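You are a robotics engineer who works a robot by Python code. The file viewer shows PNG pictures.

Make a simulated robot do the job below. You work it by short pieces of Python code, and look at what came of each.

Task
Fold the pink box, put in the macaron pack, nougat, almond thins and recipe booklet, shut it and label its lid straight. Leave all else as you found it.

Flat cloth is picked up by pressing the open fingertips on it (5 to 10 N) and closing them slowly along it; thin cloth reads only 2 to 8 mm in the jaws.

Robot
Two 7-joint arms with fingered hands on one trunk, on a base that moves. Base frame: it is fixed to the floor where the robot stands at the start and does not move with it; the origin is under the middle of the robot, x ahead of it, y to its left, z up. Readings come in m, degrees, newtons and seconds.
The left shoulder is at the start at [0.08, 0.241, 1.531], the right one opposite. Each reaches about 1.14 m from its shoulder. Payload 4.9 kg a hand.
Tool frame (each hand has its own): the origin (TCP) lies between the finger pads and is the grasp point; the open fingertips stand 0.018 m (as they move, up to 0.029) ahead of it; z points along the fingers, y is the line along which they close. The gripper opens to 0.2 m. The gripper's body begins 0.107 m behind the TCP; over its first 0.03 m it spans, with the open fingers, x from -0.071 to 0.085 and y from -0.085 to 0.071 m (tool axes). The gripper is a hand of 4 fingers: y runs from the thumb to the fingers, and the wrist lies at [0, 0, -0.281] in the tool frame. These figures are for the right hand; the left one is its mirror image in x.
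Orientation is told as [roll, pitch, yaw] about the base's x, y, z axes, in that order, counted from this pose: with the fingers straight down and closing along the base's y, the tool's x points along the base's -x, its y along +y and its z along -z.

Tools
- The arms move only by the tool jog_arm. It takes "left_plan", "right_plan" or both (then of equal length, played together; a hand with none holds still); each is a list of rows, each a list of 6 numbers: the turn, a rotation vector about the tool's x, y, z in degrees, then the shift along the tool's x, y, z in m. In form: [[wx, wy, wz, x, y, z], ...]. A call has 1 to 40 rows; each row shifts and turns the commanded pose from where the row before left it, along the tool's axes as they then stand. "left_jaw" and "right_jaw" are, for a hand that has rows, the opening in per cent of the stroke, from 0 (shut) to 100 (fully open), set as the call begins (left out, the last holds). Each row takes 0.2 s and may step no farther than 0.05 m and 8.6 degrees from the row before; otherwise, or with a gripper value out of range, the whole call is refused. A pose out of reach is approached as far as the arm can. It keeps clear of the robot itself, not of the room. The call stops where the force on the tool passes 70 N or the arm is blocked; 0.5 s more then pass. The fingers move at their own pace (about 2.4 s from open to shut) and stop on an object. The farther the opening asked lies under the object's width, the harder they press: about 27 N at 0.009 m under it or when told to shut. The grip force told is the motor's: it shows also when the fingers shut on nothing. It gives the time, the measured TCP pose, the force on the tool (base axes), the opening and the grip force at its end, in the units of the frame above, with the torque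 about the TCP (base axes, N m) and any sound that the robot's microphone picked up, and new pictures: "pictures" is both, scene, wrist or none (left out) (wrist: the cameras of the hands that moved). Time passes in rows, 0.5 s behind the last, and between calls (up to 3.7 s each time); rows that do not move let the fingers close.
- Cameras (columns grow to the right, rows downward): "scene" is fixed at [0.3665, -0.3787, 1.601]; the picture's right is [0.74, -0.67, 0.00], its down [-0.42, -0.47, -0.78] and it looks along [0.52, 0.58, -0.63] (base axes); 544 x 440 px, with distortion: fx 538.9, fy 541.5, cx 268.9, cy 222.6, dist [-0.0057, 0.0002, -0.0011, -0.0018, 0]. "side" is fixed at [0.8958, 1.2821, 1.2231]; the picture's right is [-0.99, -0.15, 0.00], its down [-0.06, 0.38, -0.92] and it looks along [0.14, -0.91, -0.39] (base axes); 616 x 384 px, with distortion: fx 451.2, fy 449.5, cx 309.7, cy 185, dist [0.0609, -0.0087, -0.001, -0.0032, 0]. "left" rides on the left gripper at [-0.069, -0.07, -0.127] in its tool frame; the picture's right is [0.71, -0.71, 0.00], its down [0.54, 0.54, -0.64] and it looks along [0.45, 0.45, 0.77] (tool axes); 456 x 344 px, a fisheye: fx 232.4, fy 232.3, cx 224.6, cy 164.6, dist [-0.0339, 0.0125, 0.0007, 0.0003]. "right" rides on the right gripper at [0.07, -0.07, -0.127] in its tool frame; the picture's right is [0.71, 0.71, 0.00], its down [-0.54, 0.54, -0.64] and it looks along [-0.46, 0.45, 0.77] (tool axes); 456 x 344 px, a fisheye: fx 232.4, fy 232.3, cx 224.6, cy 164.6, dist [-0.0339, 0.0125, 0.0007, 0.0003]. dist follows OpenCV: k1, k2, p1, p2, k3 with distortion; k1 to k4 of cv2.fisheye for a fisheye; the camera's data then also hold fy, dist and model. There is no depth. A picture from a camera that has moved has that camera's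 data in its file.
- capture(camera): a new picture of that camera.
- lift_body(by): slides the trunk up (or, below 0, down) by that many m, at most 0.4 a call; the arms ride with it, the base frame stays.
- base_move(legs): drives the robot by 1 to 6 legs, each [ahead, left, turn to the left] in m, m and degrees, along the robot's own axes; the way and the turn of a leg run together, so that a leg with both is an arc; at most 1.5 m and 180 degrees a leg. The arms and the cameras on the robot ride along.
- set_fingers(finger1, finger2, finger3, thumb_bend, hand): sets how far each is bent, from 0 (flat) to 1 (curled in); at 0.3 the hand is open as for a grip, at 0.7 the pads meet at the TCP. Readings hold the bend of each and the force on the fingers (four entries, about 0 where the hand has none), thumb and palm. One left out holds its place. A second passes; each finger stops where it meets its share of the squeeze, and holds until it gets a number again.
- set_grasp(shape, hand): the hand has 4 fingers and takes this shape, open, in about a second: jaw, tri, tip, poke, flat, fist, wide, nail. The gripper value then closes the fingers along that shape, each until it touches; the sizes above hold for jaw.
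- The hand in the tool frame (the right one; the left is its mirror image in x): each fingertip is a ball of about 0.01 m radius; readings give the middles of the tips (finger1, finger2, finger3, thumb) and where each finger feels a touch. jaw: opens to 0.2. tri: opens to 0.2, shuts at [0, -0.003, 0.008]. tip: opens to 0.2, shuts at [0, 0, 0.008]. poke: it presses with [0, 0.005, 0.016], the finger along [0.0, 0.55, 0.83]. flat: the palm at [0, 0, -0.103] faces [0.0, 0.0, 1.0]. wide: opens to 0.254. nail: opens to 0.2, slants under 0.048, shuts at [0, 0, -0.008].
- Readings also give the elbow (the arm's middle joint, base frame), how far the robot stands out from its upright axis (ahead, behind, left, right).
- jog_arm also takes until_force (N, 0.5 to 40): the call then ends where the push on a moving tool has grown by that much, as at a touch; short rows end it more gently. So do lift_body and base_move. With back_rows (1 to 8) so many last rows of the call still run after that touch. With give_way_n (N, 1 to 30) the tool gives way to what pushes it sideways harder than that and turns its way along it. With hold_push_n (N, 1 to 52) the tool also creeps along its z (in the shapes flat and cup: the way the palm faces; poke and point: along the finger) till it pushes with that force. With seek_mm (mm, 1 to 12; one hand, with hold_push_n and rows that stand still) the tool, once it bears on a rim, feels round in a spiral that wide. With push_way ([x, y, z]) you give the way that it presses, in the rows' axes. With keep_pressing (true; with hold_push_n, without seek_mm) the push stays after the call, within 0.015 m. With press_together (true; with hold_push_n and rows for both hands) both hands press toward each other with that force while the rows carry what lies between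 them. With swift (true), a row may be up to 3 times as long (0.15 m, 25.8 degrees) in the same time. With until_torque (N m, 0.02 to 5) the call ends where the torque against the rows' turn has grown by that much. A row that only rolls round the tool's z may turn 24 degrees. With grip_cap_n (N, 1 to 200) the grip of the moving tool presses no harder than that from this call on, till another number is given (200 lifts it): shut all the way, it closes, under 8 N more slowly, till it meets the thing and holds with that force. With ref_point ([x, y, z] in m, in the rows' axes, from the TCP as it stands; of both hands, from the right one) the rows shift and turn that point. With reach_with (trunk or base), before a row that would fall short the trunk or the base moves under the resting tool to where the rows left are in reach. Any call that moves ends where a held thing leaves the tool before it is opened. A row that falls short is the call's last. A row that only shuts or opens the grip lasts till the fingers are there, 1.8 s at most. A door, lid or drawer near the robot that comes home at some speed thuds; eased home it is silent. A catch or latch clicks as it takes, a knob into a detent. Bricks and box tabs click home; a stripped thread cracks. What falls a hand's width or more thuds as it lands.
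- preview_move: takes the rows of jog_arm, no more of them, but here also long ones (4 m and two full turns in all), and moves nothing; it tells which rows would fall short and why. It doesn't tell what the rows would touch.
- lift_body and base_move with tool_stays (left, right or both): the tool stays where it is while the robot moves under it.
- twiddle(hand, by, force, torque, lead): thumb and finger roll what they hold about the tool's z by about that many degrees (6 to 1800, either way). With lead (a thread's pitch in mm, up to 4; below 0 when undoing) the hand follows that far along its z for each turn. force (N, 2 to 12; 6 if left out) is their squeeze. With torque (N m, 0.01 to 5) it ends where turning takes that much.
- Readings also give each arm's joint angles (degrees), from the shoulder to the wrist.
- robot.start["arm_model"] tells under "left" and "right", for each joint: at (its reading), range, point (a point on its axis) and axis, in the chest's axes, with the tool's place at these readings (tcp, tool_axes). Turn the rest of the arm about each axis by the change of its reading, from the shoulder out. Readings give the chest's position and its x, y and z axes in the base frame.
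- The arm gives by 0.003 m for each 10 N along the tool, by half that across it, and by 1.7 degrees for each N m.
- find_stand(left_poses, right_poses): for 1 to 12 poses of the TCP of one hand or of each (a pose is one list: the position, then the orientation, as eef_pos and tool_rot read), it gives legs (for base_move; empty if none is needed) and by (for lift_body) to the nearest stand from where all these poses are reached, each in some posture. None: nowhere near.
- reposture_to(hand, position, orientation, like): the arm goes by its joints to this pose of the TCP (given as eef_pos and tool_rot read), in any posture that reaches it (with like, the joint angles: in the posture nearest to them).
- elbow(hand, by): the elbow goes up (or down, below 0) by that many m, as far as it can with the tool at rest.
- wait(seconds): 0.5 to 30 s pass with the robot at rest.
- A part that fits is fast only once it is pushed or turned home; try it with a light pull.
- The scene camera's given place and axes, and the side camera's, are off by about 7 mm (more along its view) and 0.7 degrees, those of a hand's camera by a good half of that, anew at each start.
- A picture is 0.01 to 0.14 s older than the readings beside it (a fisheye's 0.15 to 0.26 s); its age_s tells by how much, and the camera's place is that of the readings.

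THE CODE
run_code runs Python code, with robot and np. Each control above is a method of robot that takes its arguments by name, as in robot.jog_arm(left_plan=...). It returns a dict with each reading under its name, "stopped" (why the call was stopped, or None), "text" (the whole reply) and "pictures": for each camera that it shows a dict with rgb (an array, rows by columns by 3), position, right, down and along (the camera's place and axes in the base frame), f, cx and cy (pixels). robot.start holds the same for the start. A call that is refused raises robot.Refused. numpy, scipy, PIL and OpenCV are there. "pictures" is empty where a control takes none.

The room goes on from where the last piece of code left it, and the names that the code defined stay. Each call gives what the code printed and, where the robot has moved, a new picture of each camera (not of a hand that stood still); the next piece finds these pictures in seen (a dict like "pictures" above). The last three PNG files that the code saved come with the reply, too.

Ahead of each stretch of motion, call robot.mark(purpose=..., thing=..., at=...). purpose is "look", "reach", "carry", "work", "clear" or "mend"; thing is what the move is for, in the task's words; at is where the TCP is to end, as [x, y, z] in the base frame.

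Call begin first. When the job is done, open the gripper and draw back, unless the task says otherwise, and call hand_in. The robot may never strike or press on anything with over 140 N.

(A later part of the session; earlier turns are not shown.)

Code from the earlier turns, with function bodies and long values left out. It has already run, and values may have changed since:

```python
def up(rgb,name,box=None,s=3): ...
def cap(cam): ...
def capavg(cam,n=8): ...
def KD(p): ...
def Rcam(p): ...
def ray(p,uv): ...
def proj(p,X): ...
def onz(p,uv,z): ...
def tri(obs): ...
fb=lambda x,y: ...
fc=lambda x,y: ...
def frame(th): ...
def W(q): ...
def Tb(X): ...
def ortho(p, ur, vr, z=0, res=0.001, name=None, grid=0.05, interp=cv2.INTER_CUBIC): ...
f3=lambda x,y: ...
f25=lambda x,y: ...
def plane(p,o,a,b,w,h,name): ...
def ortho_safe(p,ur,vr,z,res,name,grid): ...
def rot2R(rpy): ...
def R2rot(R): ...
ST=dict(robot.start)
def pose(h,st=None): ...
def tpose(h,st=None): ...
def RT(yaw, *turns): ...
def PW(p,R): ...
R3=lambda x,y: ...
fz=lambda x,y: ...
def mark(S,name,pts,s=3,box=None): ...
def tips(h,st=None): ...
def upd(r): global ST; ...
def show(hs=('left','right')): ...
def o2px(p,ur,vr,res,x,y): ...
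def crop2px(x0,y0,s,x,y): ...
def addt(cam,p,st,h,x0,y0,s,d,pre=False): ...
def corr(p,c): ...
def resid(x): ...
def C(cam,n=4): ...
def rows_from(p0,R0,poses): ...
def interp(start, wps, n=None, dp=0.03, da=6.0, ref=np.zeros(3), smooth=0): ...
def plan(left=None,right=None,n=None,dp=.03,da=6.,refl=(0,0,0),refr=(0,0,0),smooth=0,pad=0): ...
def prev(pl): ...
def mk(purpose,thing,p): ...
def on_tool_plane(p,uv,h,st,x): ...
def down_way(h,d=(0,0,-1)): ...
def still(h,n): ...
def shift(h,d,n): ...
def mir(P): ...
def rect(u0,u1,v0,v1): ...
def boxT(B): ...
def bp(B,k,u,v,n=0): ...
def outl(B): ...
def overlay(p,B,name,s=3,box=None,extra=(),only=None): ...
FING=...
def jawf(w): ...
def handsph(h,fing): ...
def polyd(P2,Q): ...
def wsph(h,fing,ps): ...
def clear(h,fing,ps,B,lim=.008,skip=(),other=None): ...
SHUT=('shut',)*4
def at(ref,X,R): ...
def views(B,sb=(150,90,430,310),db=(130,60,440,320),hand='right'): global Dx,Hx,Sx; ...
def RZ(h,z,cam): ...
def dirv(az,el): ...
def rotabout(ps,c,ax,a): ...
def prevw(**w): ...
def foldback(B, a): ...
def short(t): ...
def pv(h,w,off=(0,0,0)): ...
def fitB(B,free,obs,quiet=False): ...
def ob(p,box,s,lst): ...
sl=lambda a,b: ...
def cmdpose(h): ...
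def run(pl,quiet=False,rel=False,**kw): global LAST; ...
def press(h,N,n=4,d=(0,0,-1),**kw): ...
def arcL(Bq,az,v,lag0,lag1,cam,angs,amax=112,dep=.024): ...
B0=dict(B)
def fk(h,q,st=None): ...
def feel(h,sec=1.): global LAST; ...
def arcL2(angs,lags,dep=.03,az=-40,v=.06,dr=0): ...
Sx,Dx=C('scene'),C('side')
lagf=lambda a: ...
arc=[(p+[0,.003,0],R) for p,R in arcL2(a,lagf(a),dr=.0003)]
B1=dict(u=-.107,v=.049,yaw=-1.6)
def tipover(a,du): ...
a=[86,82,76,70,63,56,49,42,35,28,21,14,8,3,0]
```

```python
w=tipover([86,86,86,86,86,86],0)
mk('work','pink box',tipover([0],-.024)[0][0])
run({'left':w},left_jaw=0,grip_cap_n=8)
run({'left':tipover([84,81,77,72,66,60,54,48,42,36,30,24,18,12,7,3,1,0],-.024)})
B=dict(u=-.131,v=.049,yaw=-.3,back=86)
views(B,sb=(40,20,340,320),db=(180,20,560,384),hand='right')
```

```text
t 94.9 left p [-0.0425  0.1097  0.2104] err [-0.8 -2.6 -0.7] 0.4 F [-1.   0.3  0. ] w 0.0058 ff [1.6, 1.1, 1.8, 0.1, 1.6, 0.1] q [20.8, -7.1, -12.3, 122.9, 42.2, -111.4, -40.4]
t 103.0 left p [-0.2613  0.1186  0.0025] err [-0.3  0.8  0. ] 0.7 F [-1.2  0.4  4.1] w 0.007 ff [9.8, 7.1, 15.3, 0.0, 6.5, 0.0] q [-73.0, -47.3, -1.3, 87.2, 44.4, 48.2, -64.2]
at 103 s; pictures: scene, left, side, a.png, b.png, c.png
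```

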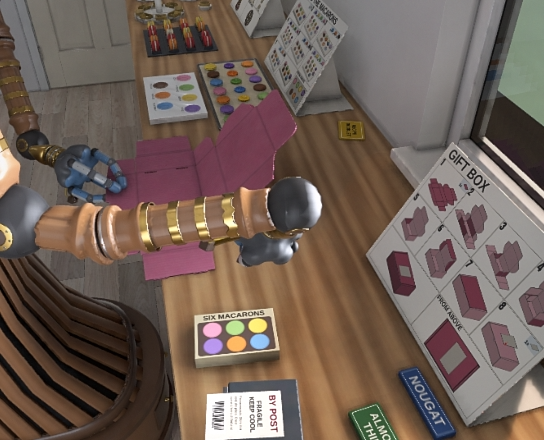

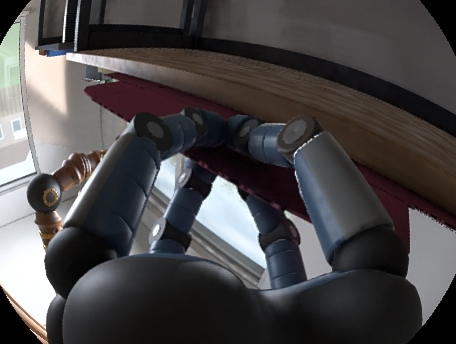

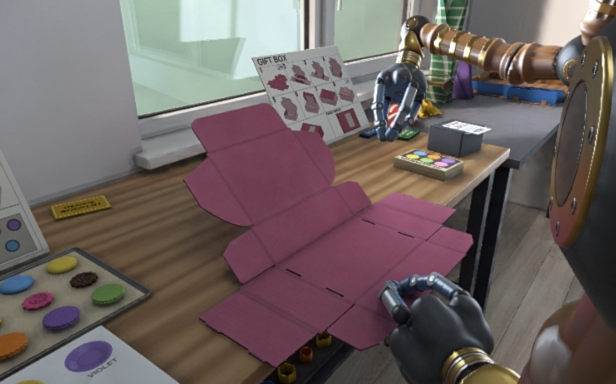

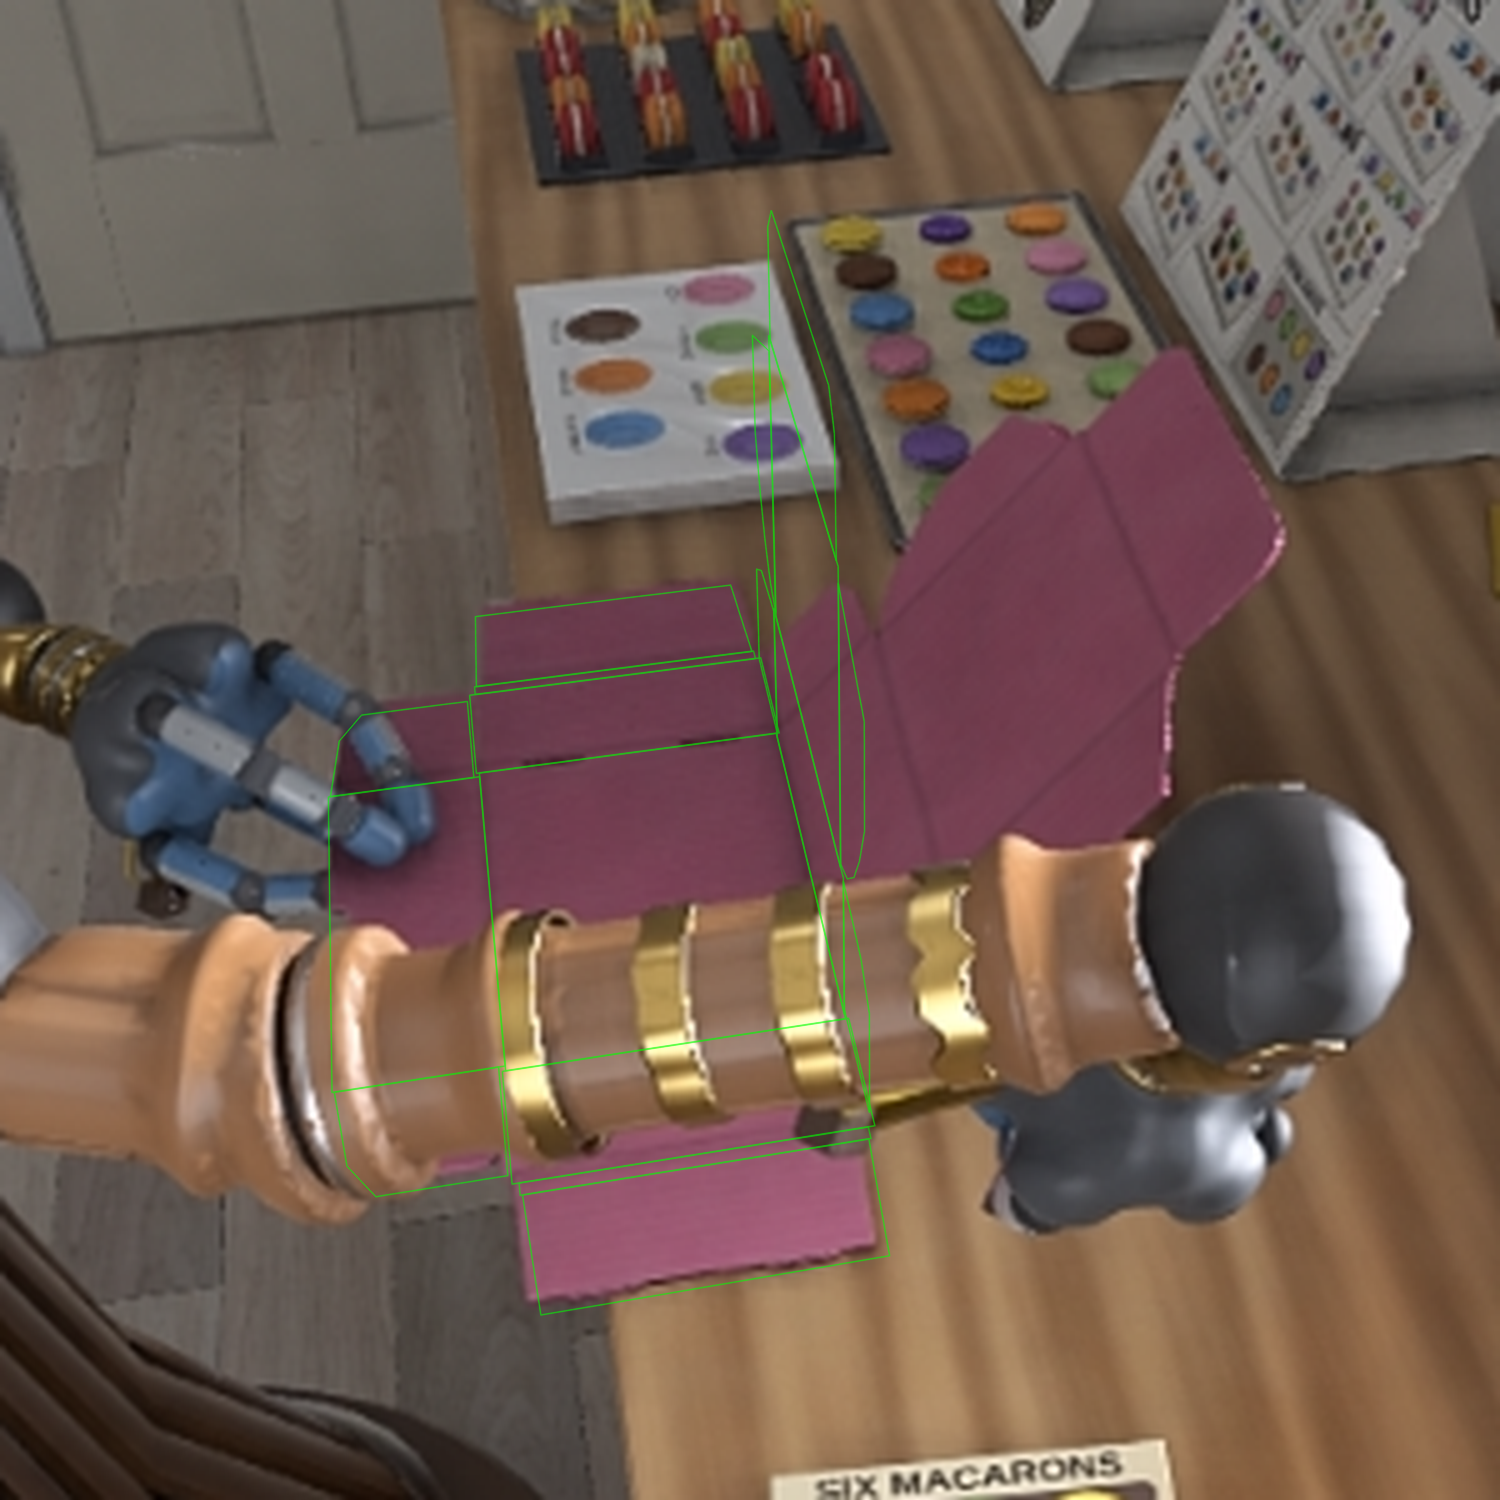

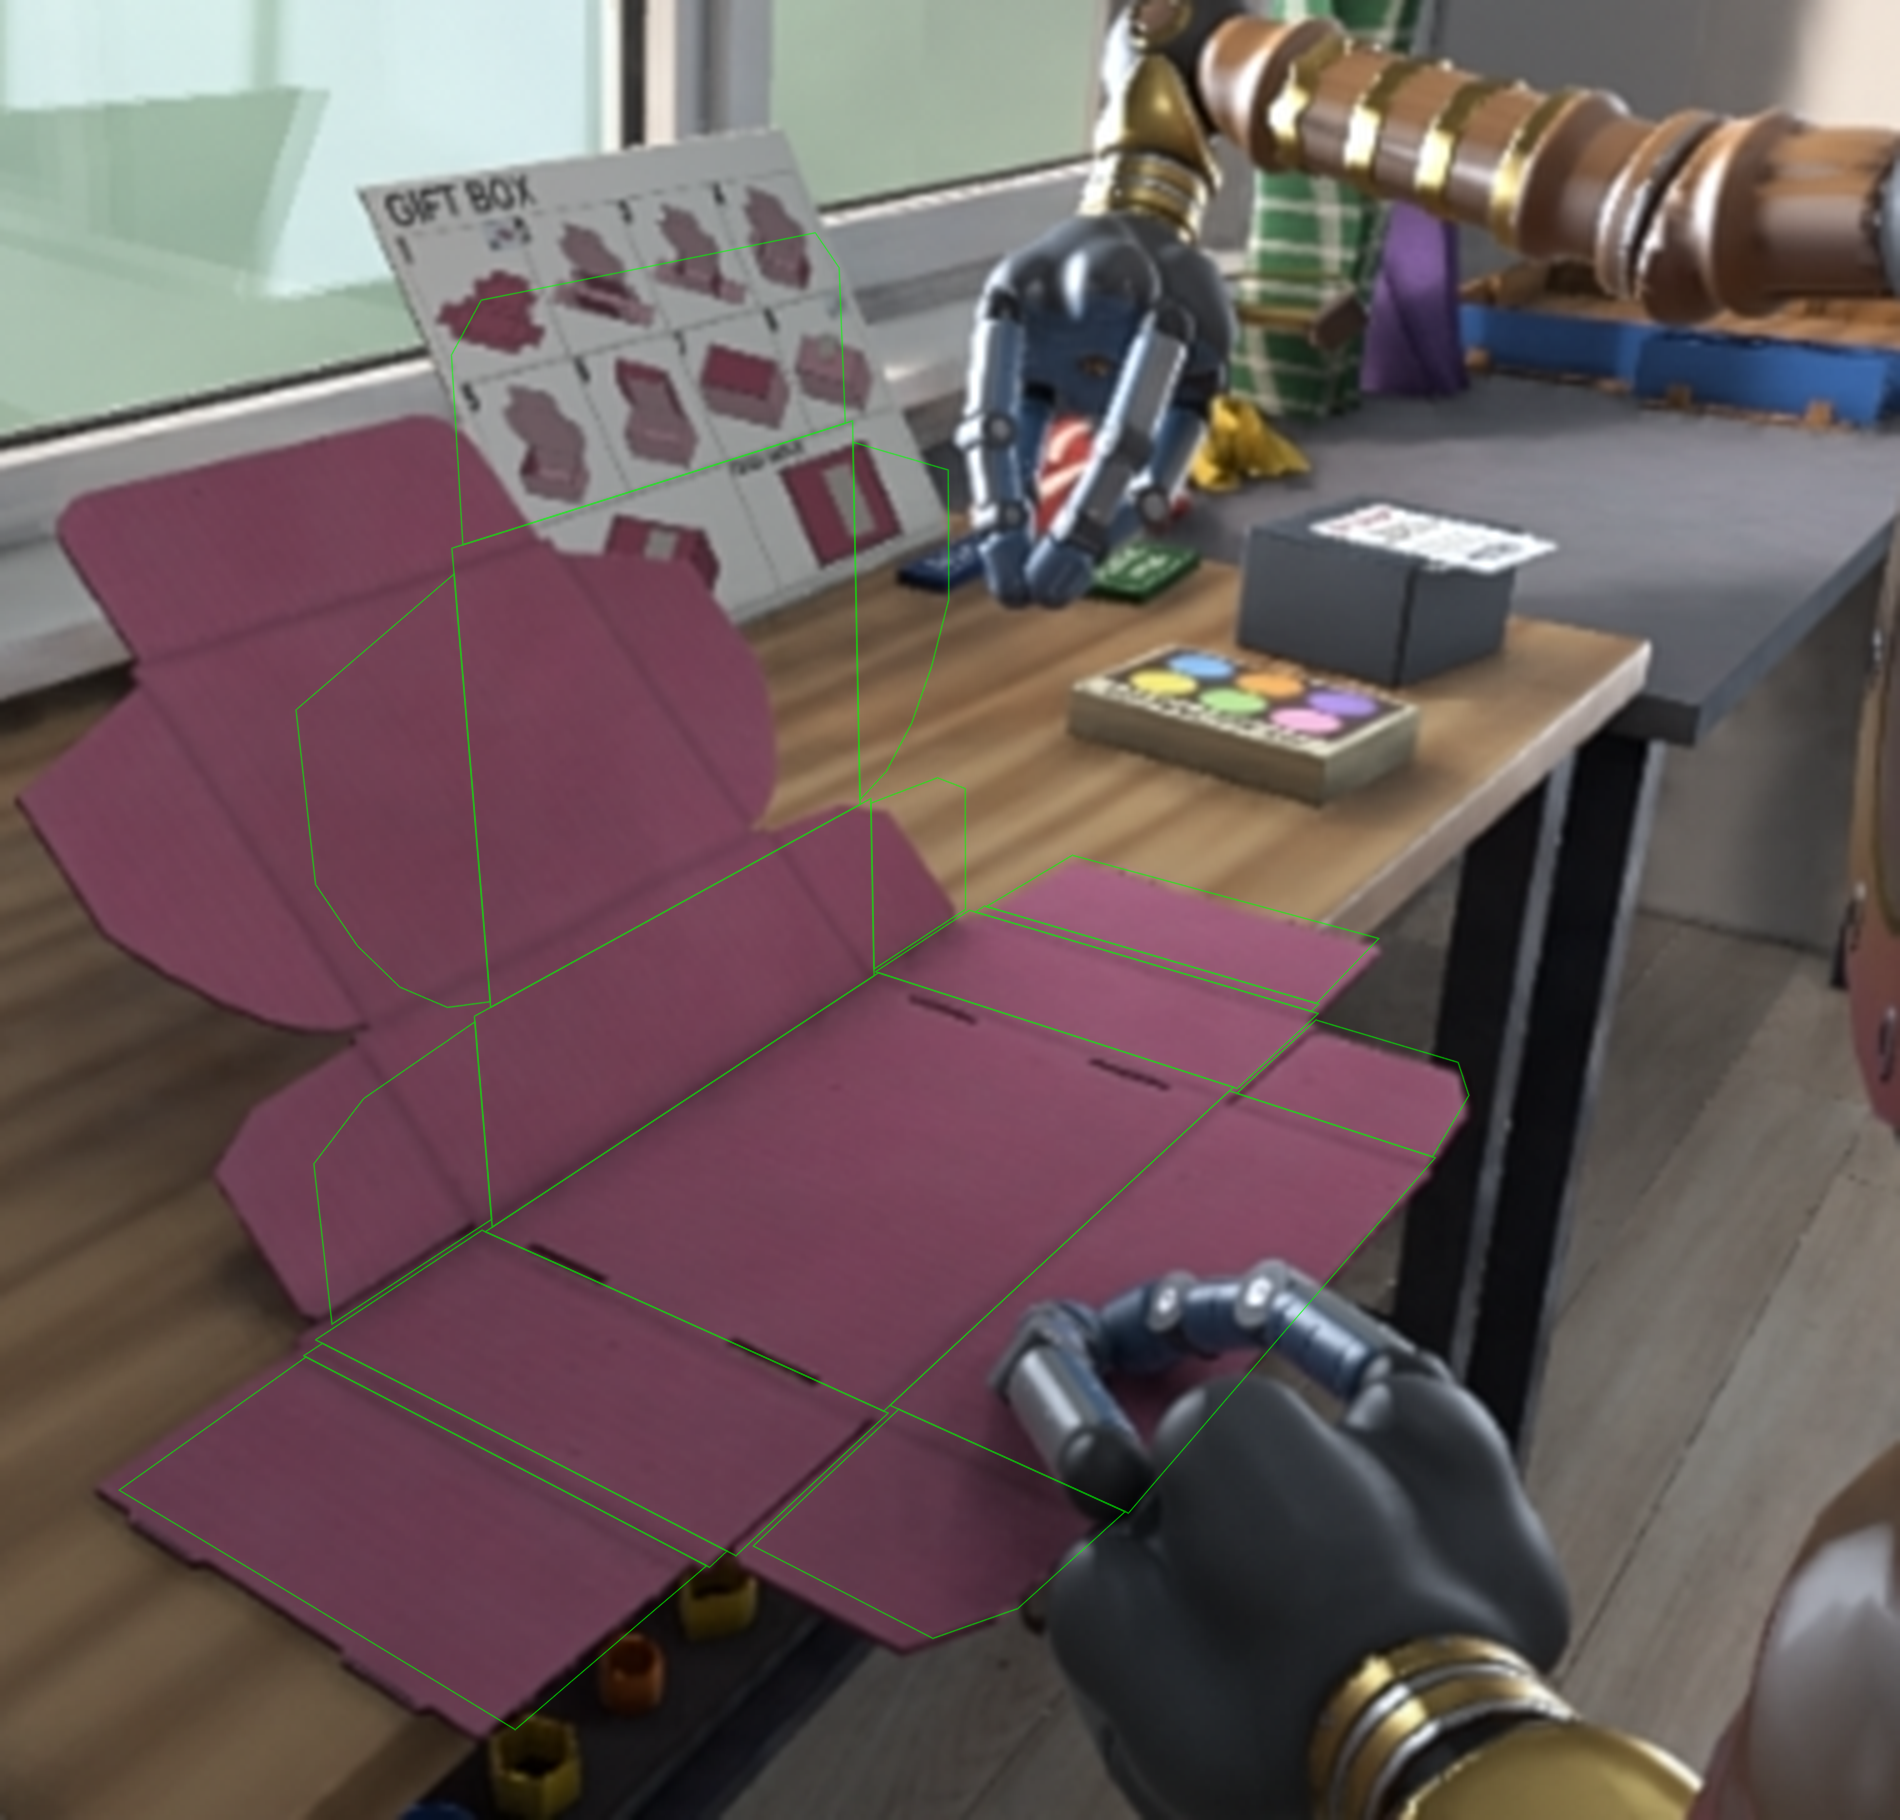

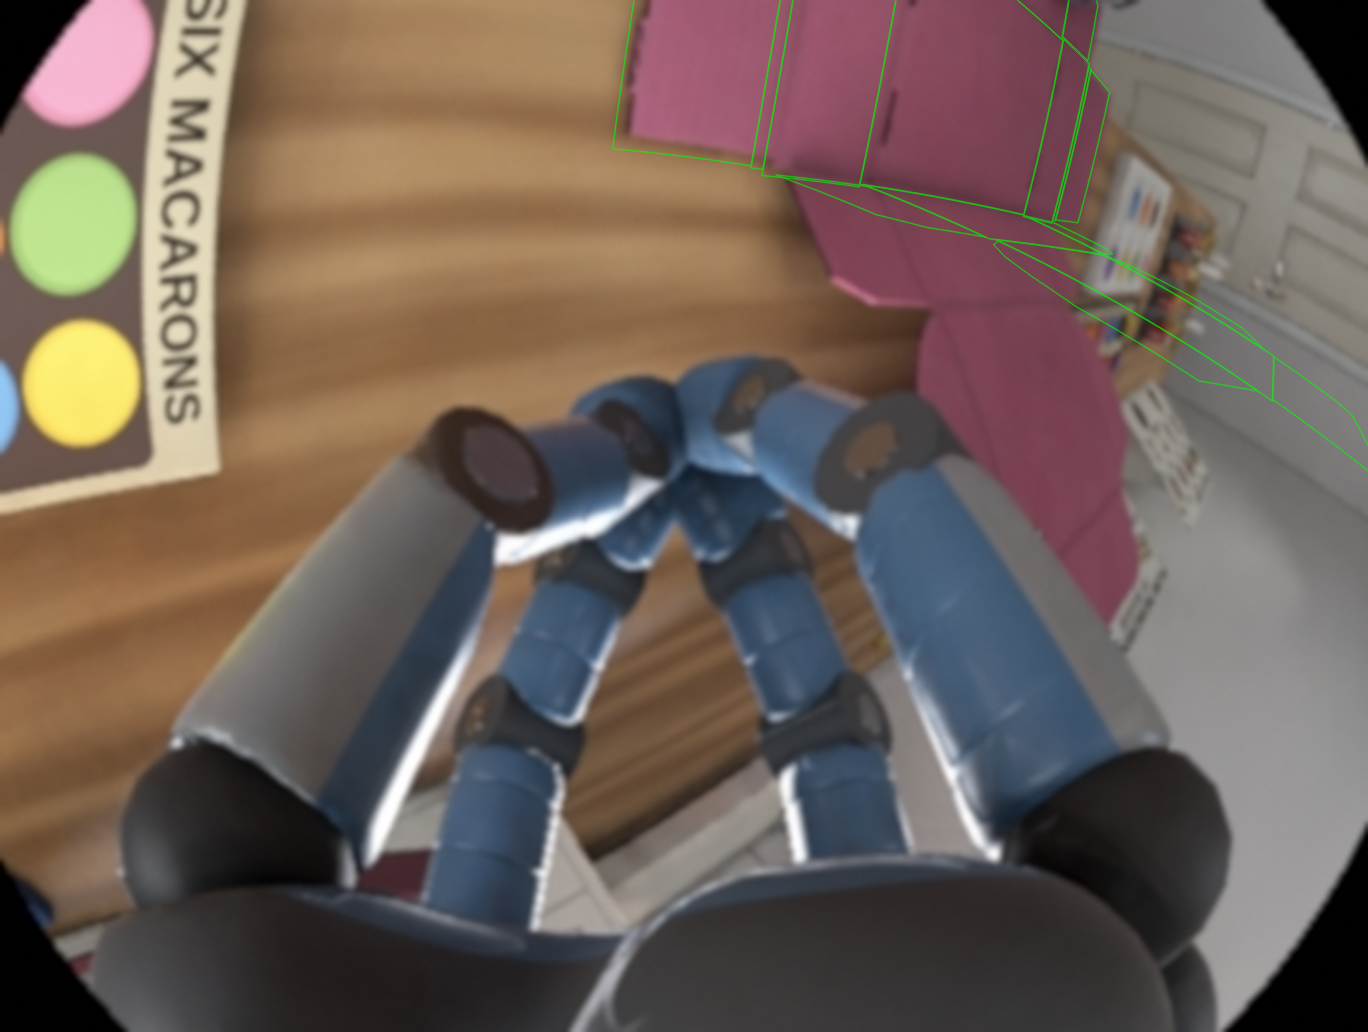

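```python
B=dict(u=-0.132,v=0.055,yaw=-1,back=55)
views(B,hand='right')
```

```text
at 103 s; pictures: a.png, b.png, c.png
```

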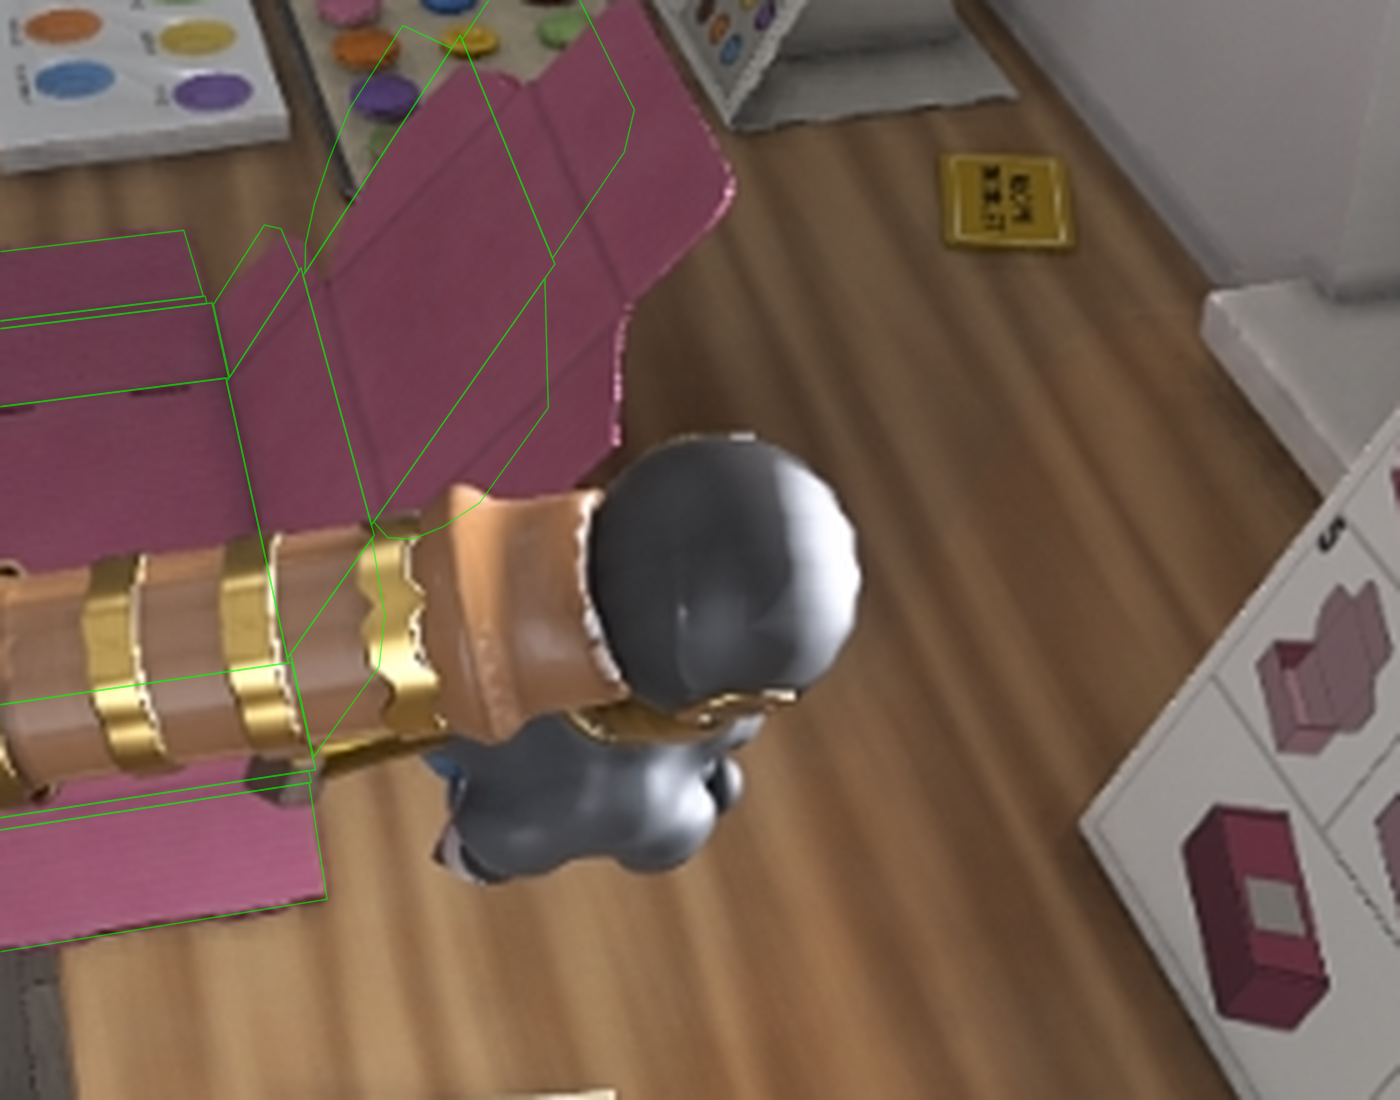

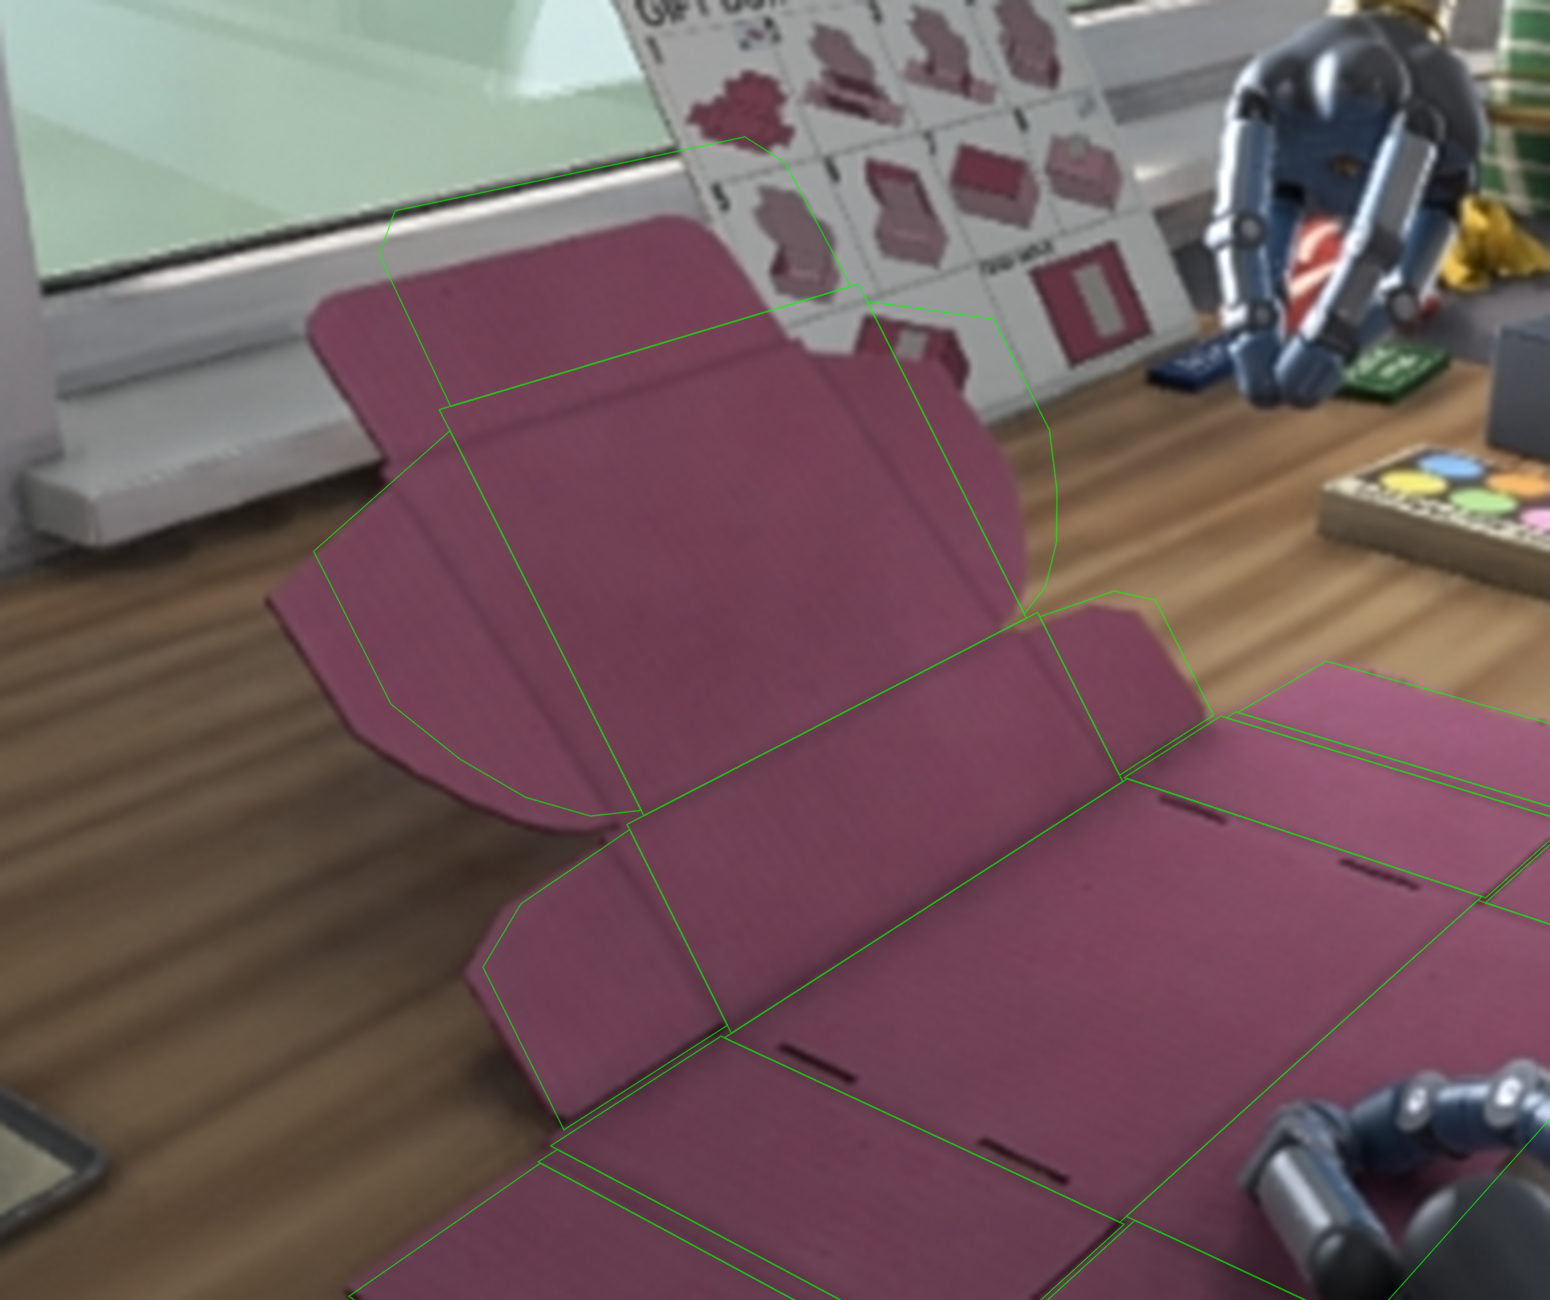

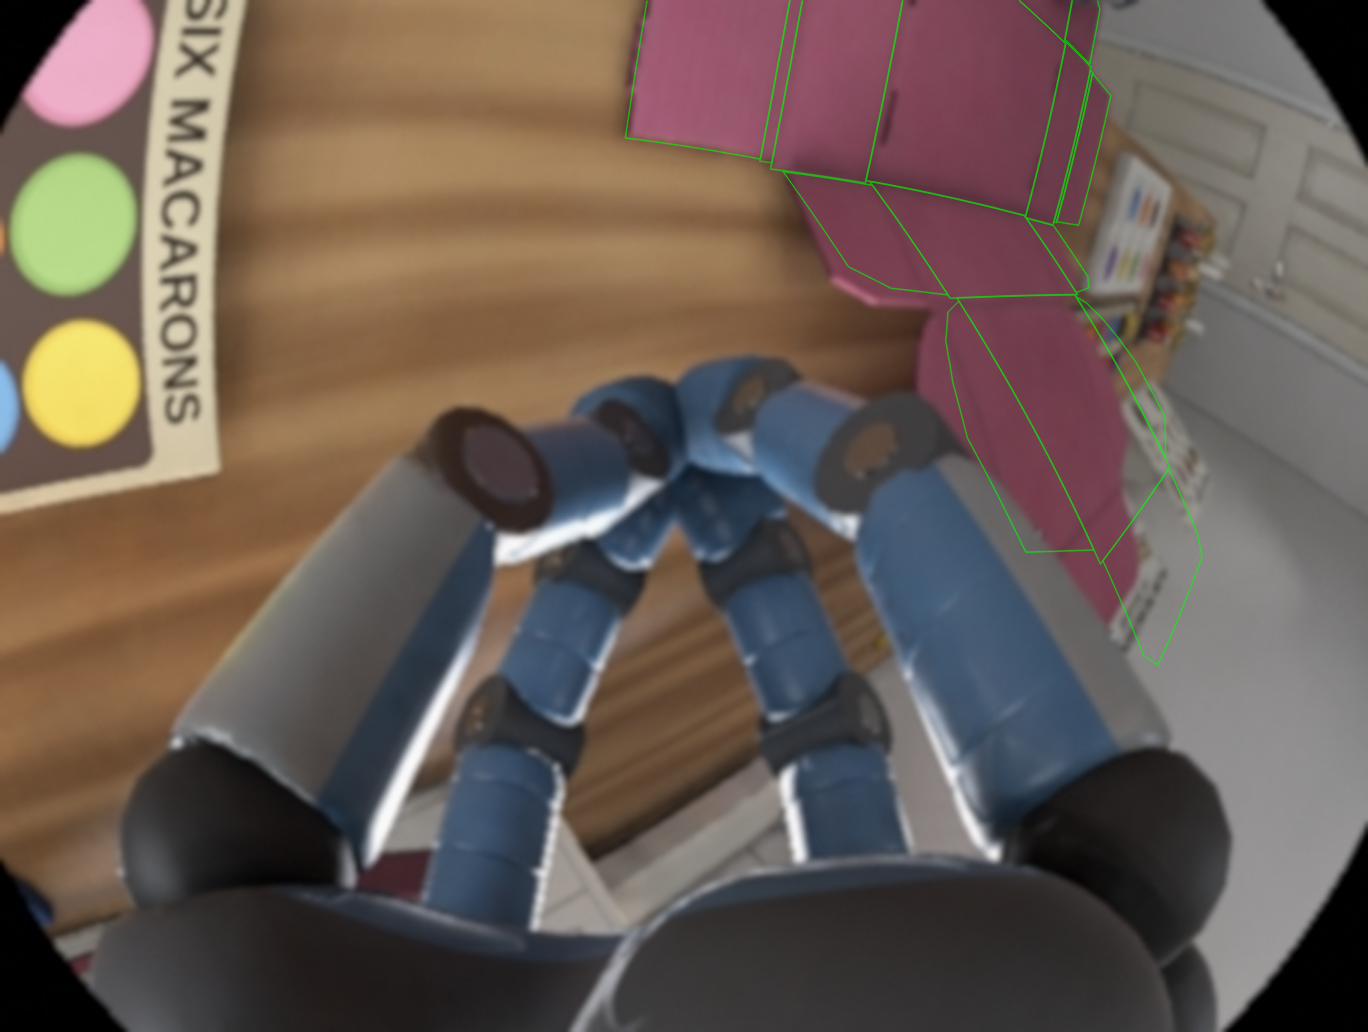

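```python
db=(130,60,440,320); sb=(150,90,430,310)
obs=ob(Dx,db,5,[((817,1063),('base',.042,.116,.001)),((1024,1161),('base',-.042,.116,.001)),((1193,809),('base',.042,-.116,.001)),((1379,874),('base',-.042,-.116,.001)),
 ((800,341),('lid',.311,-.112,0)),((380,472),('lid',.311,.112,0)),((267,600),('wL',.279,.182,0)),((467,972),('eBL',.138,.195,0)),((1016,629),('back',.157,-.12,0))])
obs+=ob(Sx,sb,5,[((160,391),('base',.042,.116,.001)),((520,84),('lid',.311,.112,0)),((628,308),('lid',.311,-.112,0)),((617,444),('wR',.279,-.182,0))])
B=fitB(dict(B,lid=0),['u','v','yaw','back','lid'],obs)
overlay(Sx,B,'a.png',4,(60,90,430,330));overlay(Dx,B,'b.png',3)
show()
```

```text
{'u': -0.1317, 'v': 0.0559, 'yaw': -1.2, 'back': 45.9, 'lid': -2.6} px [0.4 1.  0.1 0.7 1.  0.7 1.  0.8 1.  0.1 1.7 0.4 1. ]
t 103.0 stopped: None | sound: []
left p [-0.2613  0.1186  0.0025] z [ 0.731 -0.659 -0.178] y [-0.288 -0.534  0.795] F [-1.2  0.4  4.1] w 0.007 ff [9.8, 7.1, 15.3, 0.0, 6.5, 0.0] q [-73.0, -47.3, -1.3, 87.2, 44.4, 48.2, -64.2]
right p [-0.0032 -0.2975  0.121 ] z [-0.116  0.63  -0.768] y [0.599 0.661 0.452] F [-0.6 -0.6  0.4] w 0.0 ff [0.1, 0.0, 0.0, 0.0, 0.1, 0.0] q [79.1, 16.3, -64.4, 93.0, 54.4, -112.2, -56.7]
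at 103 s; pictures: a.png, b.png
```

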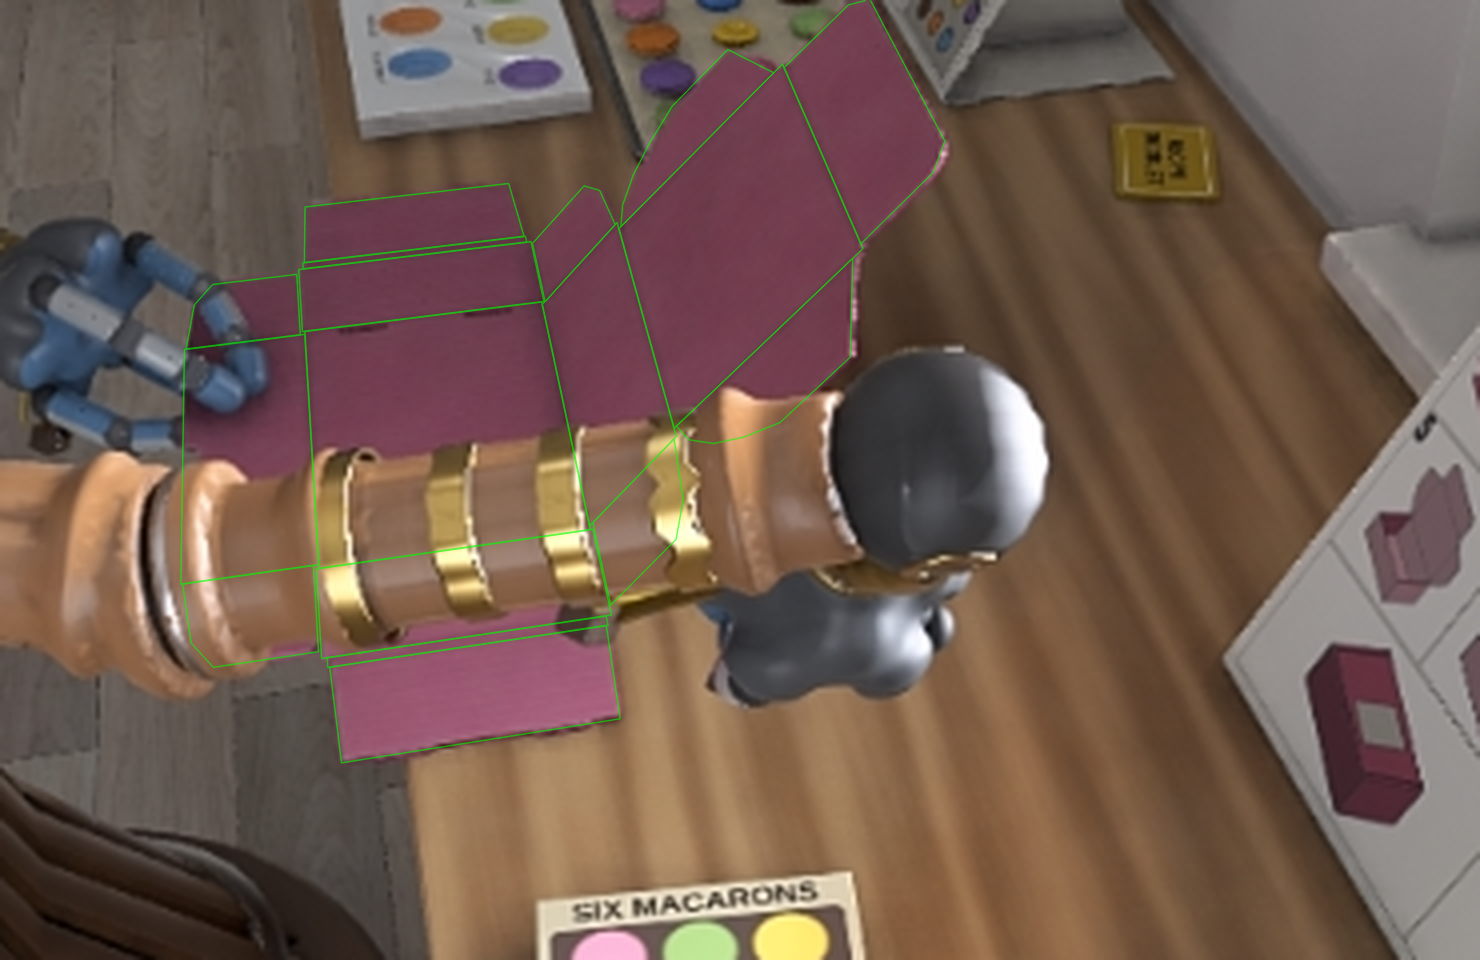

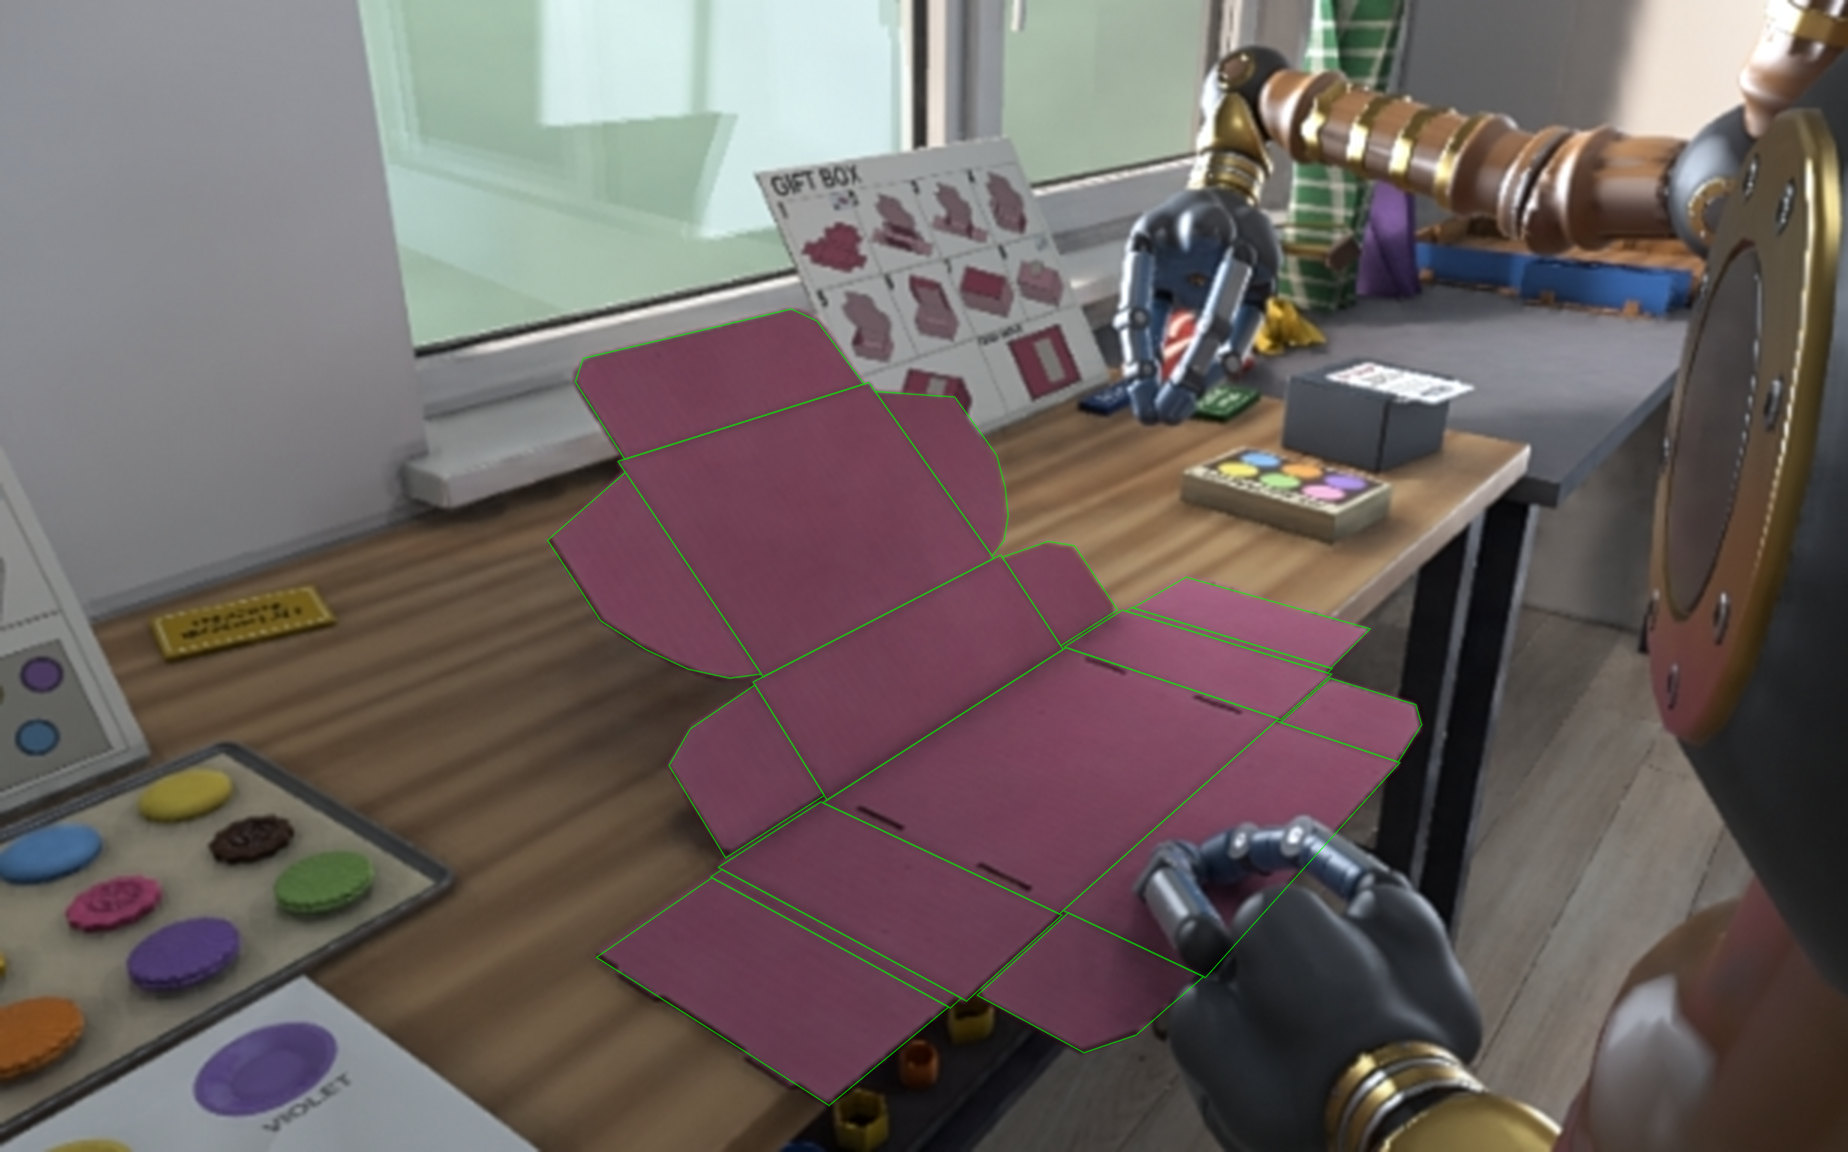

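```python
print(FING)
p,R=tpose('left'); print(np.array(ST['left_fingertips'])); 
T=boxT(B)['front']; print(((Tb(tips('left'))-T[:3,3])@T[:3,:3]).round(4))
print(ST.keys())
```

```text
{'flat0': [(0.058, -0.105), (0.099, -0.061), (0.127, -0.031), (0.144, -0.011)], 'nail': [(0.058, -0.105), (0.075, -0.055), (0.0545, -0.022), (0.032, -0.008)], 'open': [(0.058, -0.105), (0.093, -0.056), (0.106, -0.017), (0.111, 0.007)], 'shut': [(0.058, -0.105), (0.042, -0.047), (0.022, -0.014), (0.011, 0.008)]}
[[-0.0147 -0.0012  0.0078]
 [-0.001   0.0118  0.0074]
 [ 0.0118  0.0022  0.0083]
 [ 0.0001 -0.0113  0.0081]]
[[-0.1337  0.0476 -0.0094]
 [-0.1293  0.0483  0.009 ]
 [-0.1182  0.0598  0.0086]
 [-0.1217  0.0609 -0.0089]]
dict_keys(['stopped', 'text', 't', 'left_eef_pos', 'left_tool_rot', 'left_force', 'left_torque', 'left_grip_width', 'left_finger_force', 'left_shape', 'left_bend', 'left_finger forces', 'left_fingertips', 'left_joint angles', 'left_elbow', 'right_eef_pos', 'right_tool_rot', 'right_force', 'right_torque', 'right_grip_width', 'right_finger_force', 'right_shape', 'right_bend', 'right_finger forces', 'right_fingertips', 'right_joint angles', 'right_elbow', 'trunk travel left (down, up)', 'robot x, y, heading', 'stands out', 'chest position', 'chest axes', 'pictures', 'arm_model', "left joints allow a turn about the tool's z of", "right joints allow a turn about the tool's z of", 'stopped in row 6 (left hand)', 'left_mean force', 'left_still pressing with', 'right_mean force', 'right_touch', 'stopped in row 5 (right hand)', 'stopped in row 3 (right hand)', 'stopped in row 2 (right hand)', 'right_still pressing with', 'left_touch'])
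at 103 s; pictures: none, as the robot has not moved
```

```python
def tipref(h,name,w):
    m=1 if h=='right' else -1; d=dict(f1=(m,0),f2=(0,1),f3=(-m,0),th=(0,-1))[name]; r=w/2+.0105
    return np.array([d[0]*r,d[1]*r,.008+.008*np.sin(np.pi*min(w,.2)/.2)])
RP=RZ('right',dirv(95,-55),dirv(185,0)); pP=bp(B,'base',.028,-.04)+[0,0,.023]
print('hold',clear('right',SHUT,(pP,RP),dict(B,front=170),.012,skip=('base',)))
w=.06
def frontarc(ths,azs,els,rs,v=.075):
    out=[]
    for th,az,el,r in zip(ths,azs,els,rs):
        Bq=dict(B,front=th); X=bp(Bq,'front',-.0785-r,v,-.0112); R=RZ('left',dirv(az,el),[0,0,-1]); out.append(at(tipref('left','th',w),X,R))
    return out
ths=[5,20,40,60,80,100,120,140,155,168]
fa=frontarc(ths,np.interp(ths,[0,90,170],[-41,-25,-20]),np.interp(ths,[0,90,130,170],[-10,-55,-68,-72]),np.interp(ths,[0,90,170],[.044,.048,.055]))
for th,ps in zip(ths,fa): print(th,ps[0],clear('left',(jawf(w),)*4,ps,dict(B,front=th),.012,other=('right',SHUT,(pP,RP))),clear('right',SHUT,(pP,RP),dict(B,front=th),.012,skip=('base',)))
print(pv('left',fa))
print(pv('right',[(pP+[0,0,.05],RP),(pP,RP)]))
print(prev({'left':interp(tpose('left'),fa,dp=.03,da=8)}))
```

```text
hold ['f12-front(out) 10', 'th1-front(out) 8', 'th2-front(out) 8', 'f12-table 10', 'f22-table 10', 'f32-table 1', 'th2-table 1']
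5 [-0.2781  0.1167  0.0248] ['f12-front(out) 3', 'th0-front(out) 4', 'th1-front(out) -2', 'th2-front(out) -2', 'th0-eFL(out) 5', 'th1-eFL(out) 1'] ['f12-table 10', 'f22-table 10', 'f32-table 1', 'th2-table 1']
20 [-0.275   0.1131  0.0377] ['f12-front(out) 10', 'th0-front(out) 9', 'th1-front(out) 0', 'th2-front(out) -2', 'th0-eFL(out) 9', 'th1-eFL(out) 5'] ['f12-table 10', 'f22-table 10', 'f32-table 1', 'th2-table 1']
40 [-0.2654  0.1086  0.0539] ['th1-front(out) 4', 'th2-front(out) -1'] ['f12-table 10', 'f22-table 10', 'f32-table 1', 'th2-table 1']
60 [-0.2498  0.1048  0.0671] ['f22-front(in) 4', 'th1-front(out) 8', 'th2-front(out) 0'] ['f12-table 10', 'f22-table 10', 'f32-table 1', 'th2-table 1']
80 [-0.2295  0.1017  0.0754] ['f22-front(in) -1', 'th2-front(out) 2'] ['f12-table 10', 'f22-table 10', 'f32-table 1', 'th2-table 1']
100 [-0.2077  0.0996  0.0785] ['f22-front(in) -2', 'th2-front(out) 3'] ['f12-table 10', 'f22-table 10', 'f32-table 1', 'th2-table 1']
120 [-0.1861  0.0981  0.0757] ['f22-front(out) 0', 'th2-front(out) 4'] ['f12-table 10', 'f22-table 10', 'f32-table 1', 'th2-table 1']
140 [-0.1664  0.0972  0.067 ] ['f22-front(out) 7', 'th2-front(out) 5'] ['th0-front(in) 10', 'th1-front(in) 11', 'f12-table 10', 'f22-table 10', 'f32-table 1', 'th2-table 1']
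155 [-0.1542  0.0969  0.057 ] ['th2-front(out) 5'] ['f11-front(out) 10', 'f12-front(in) 10', 'th0-front(out) 4', 'th1-front(out) 4', 'th2-front(in) 12', 'f12-table 10', 'f22-table 10', 'f32-table 1', 'th2-table 1']
168 [-0.1459  0.0968  0.046 ] ['f12-front(out) 9', 'th2-front(out) 5'] ['f12-front(out) 10', 'th1-front(out) 7', 'th2-front(out) 7', 'f12-table 10', 'f22-table 10', 'f32-table 1', 'th2-table 1']
(4, 'every row is in reach')
(4, 'every row is in reach')
every row is in reach
left fingertips at the last pose, as now bent (base frame): [[0.91, 0.628, 0.833], [0.922, 0.615, 0.84], [0.935, 0.623, 0.84], [0.925, 0.637, 0.834]]
at 103 s; pictures: scene, side
```

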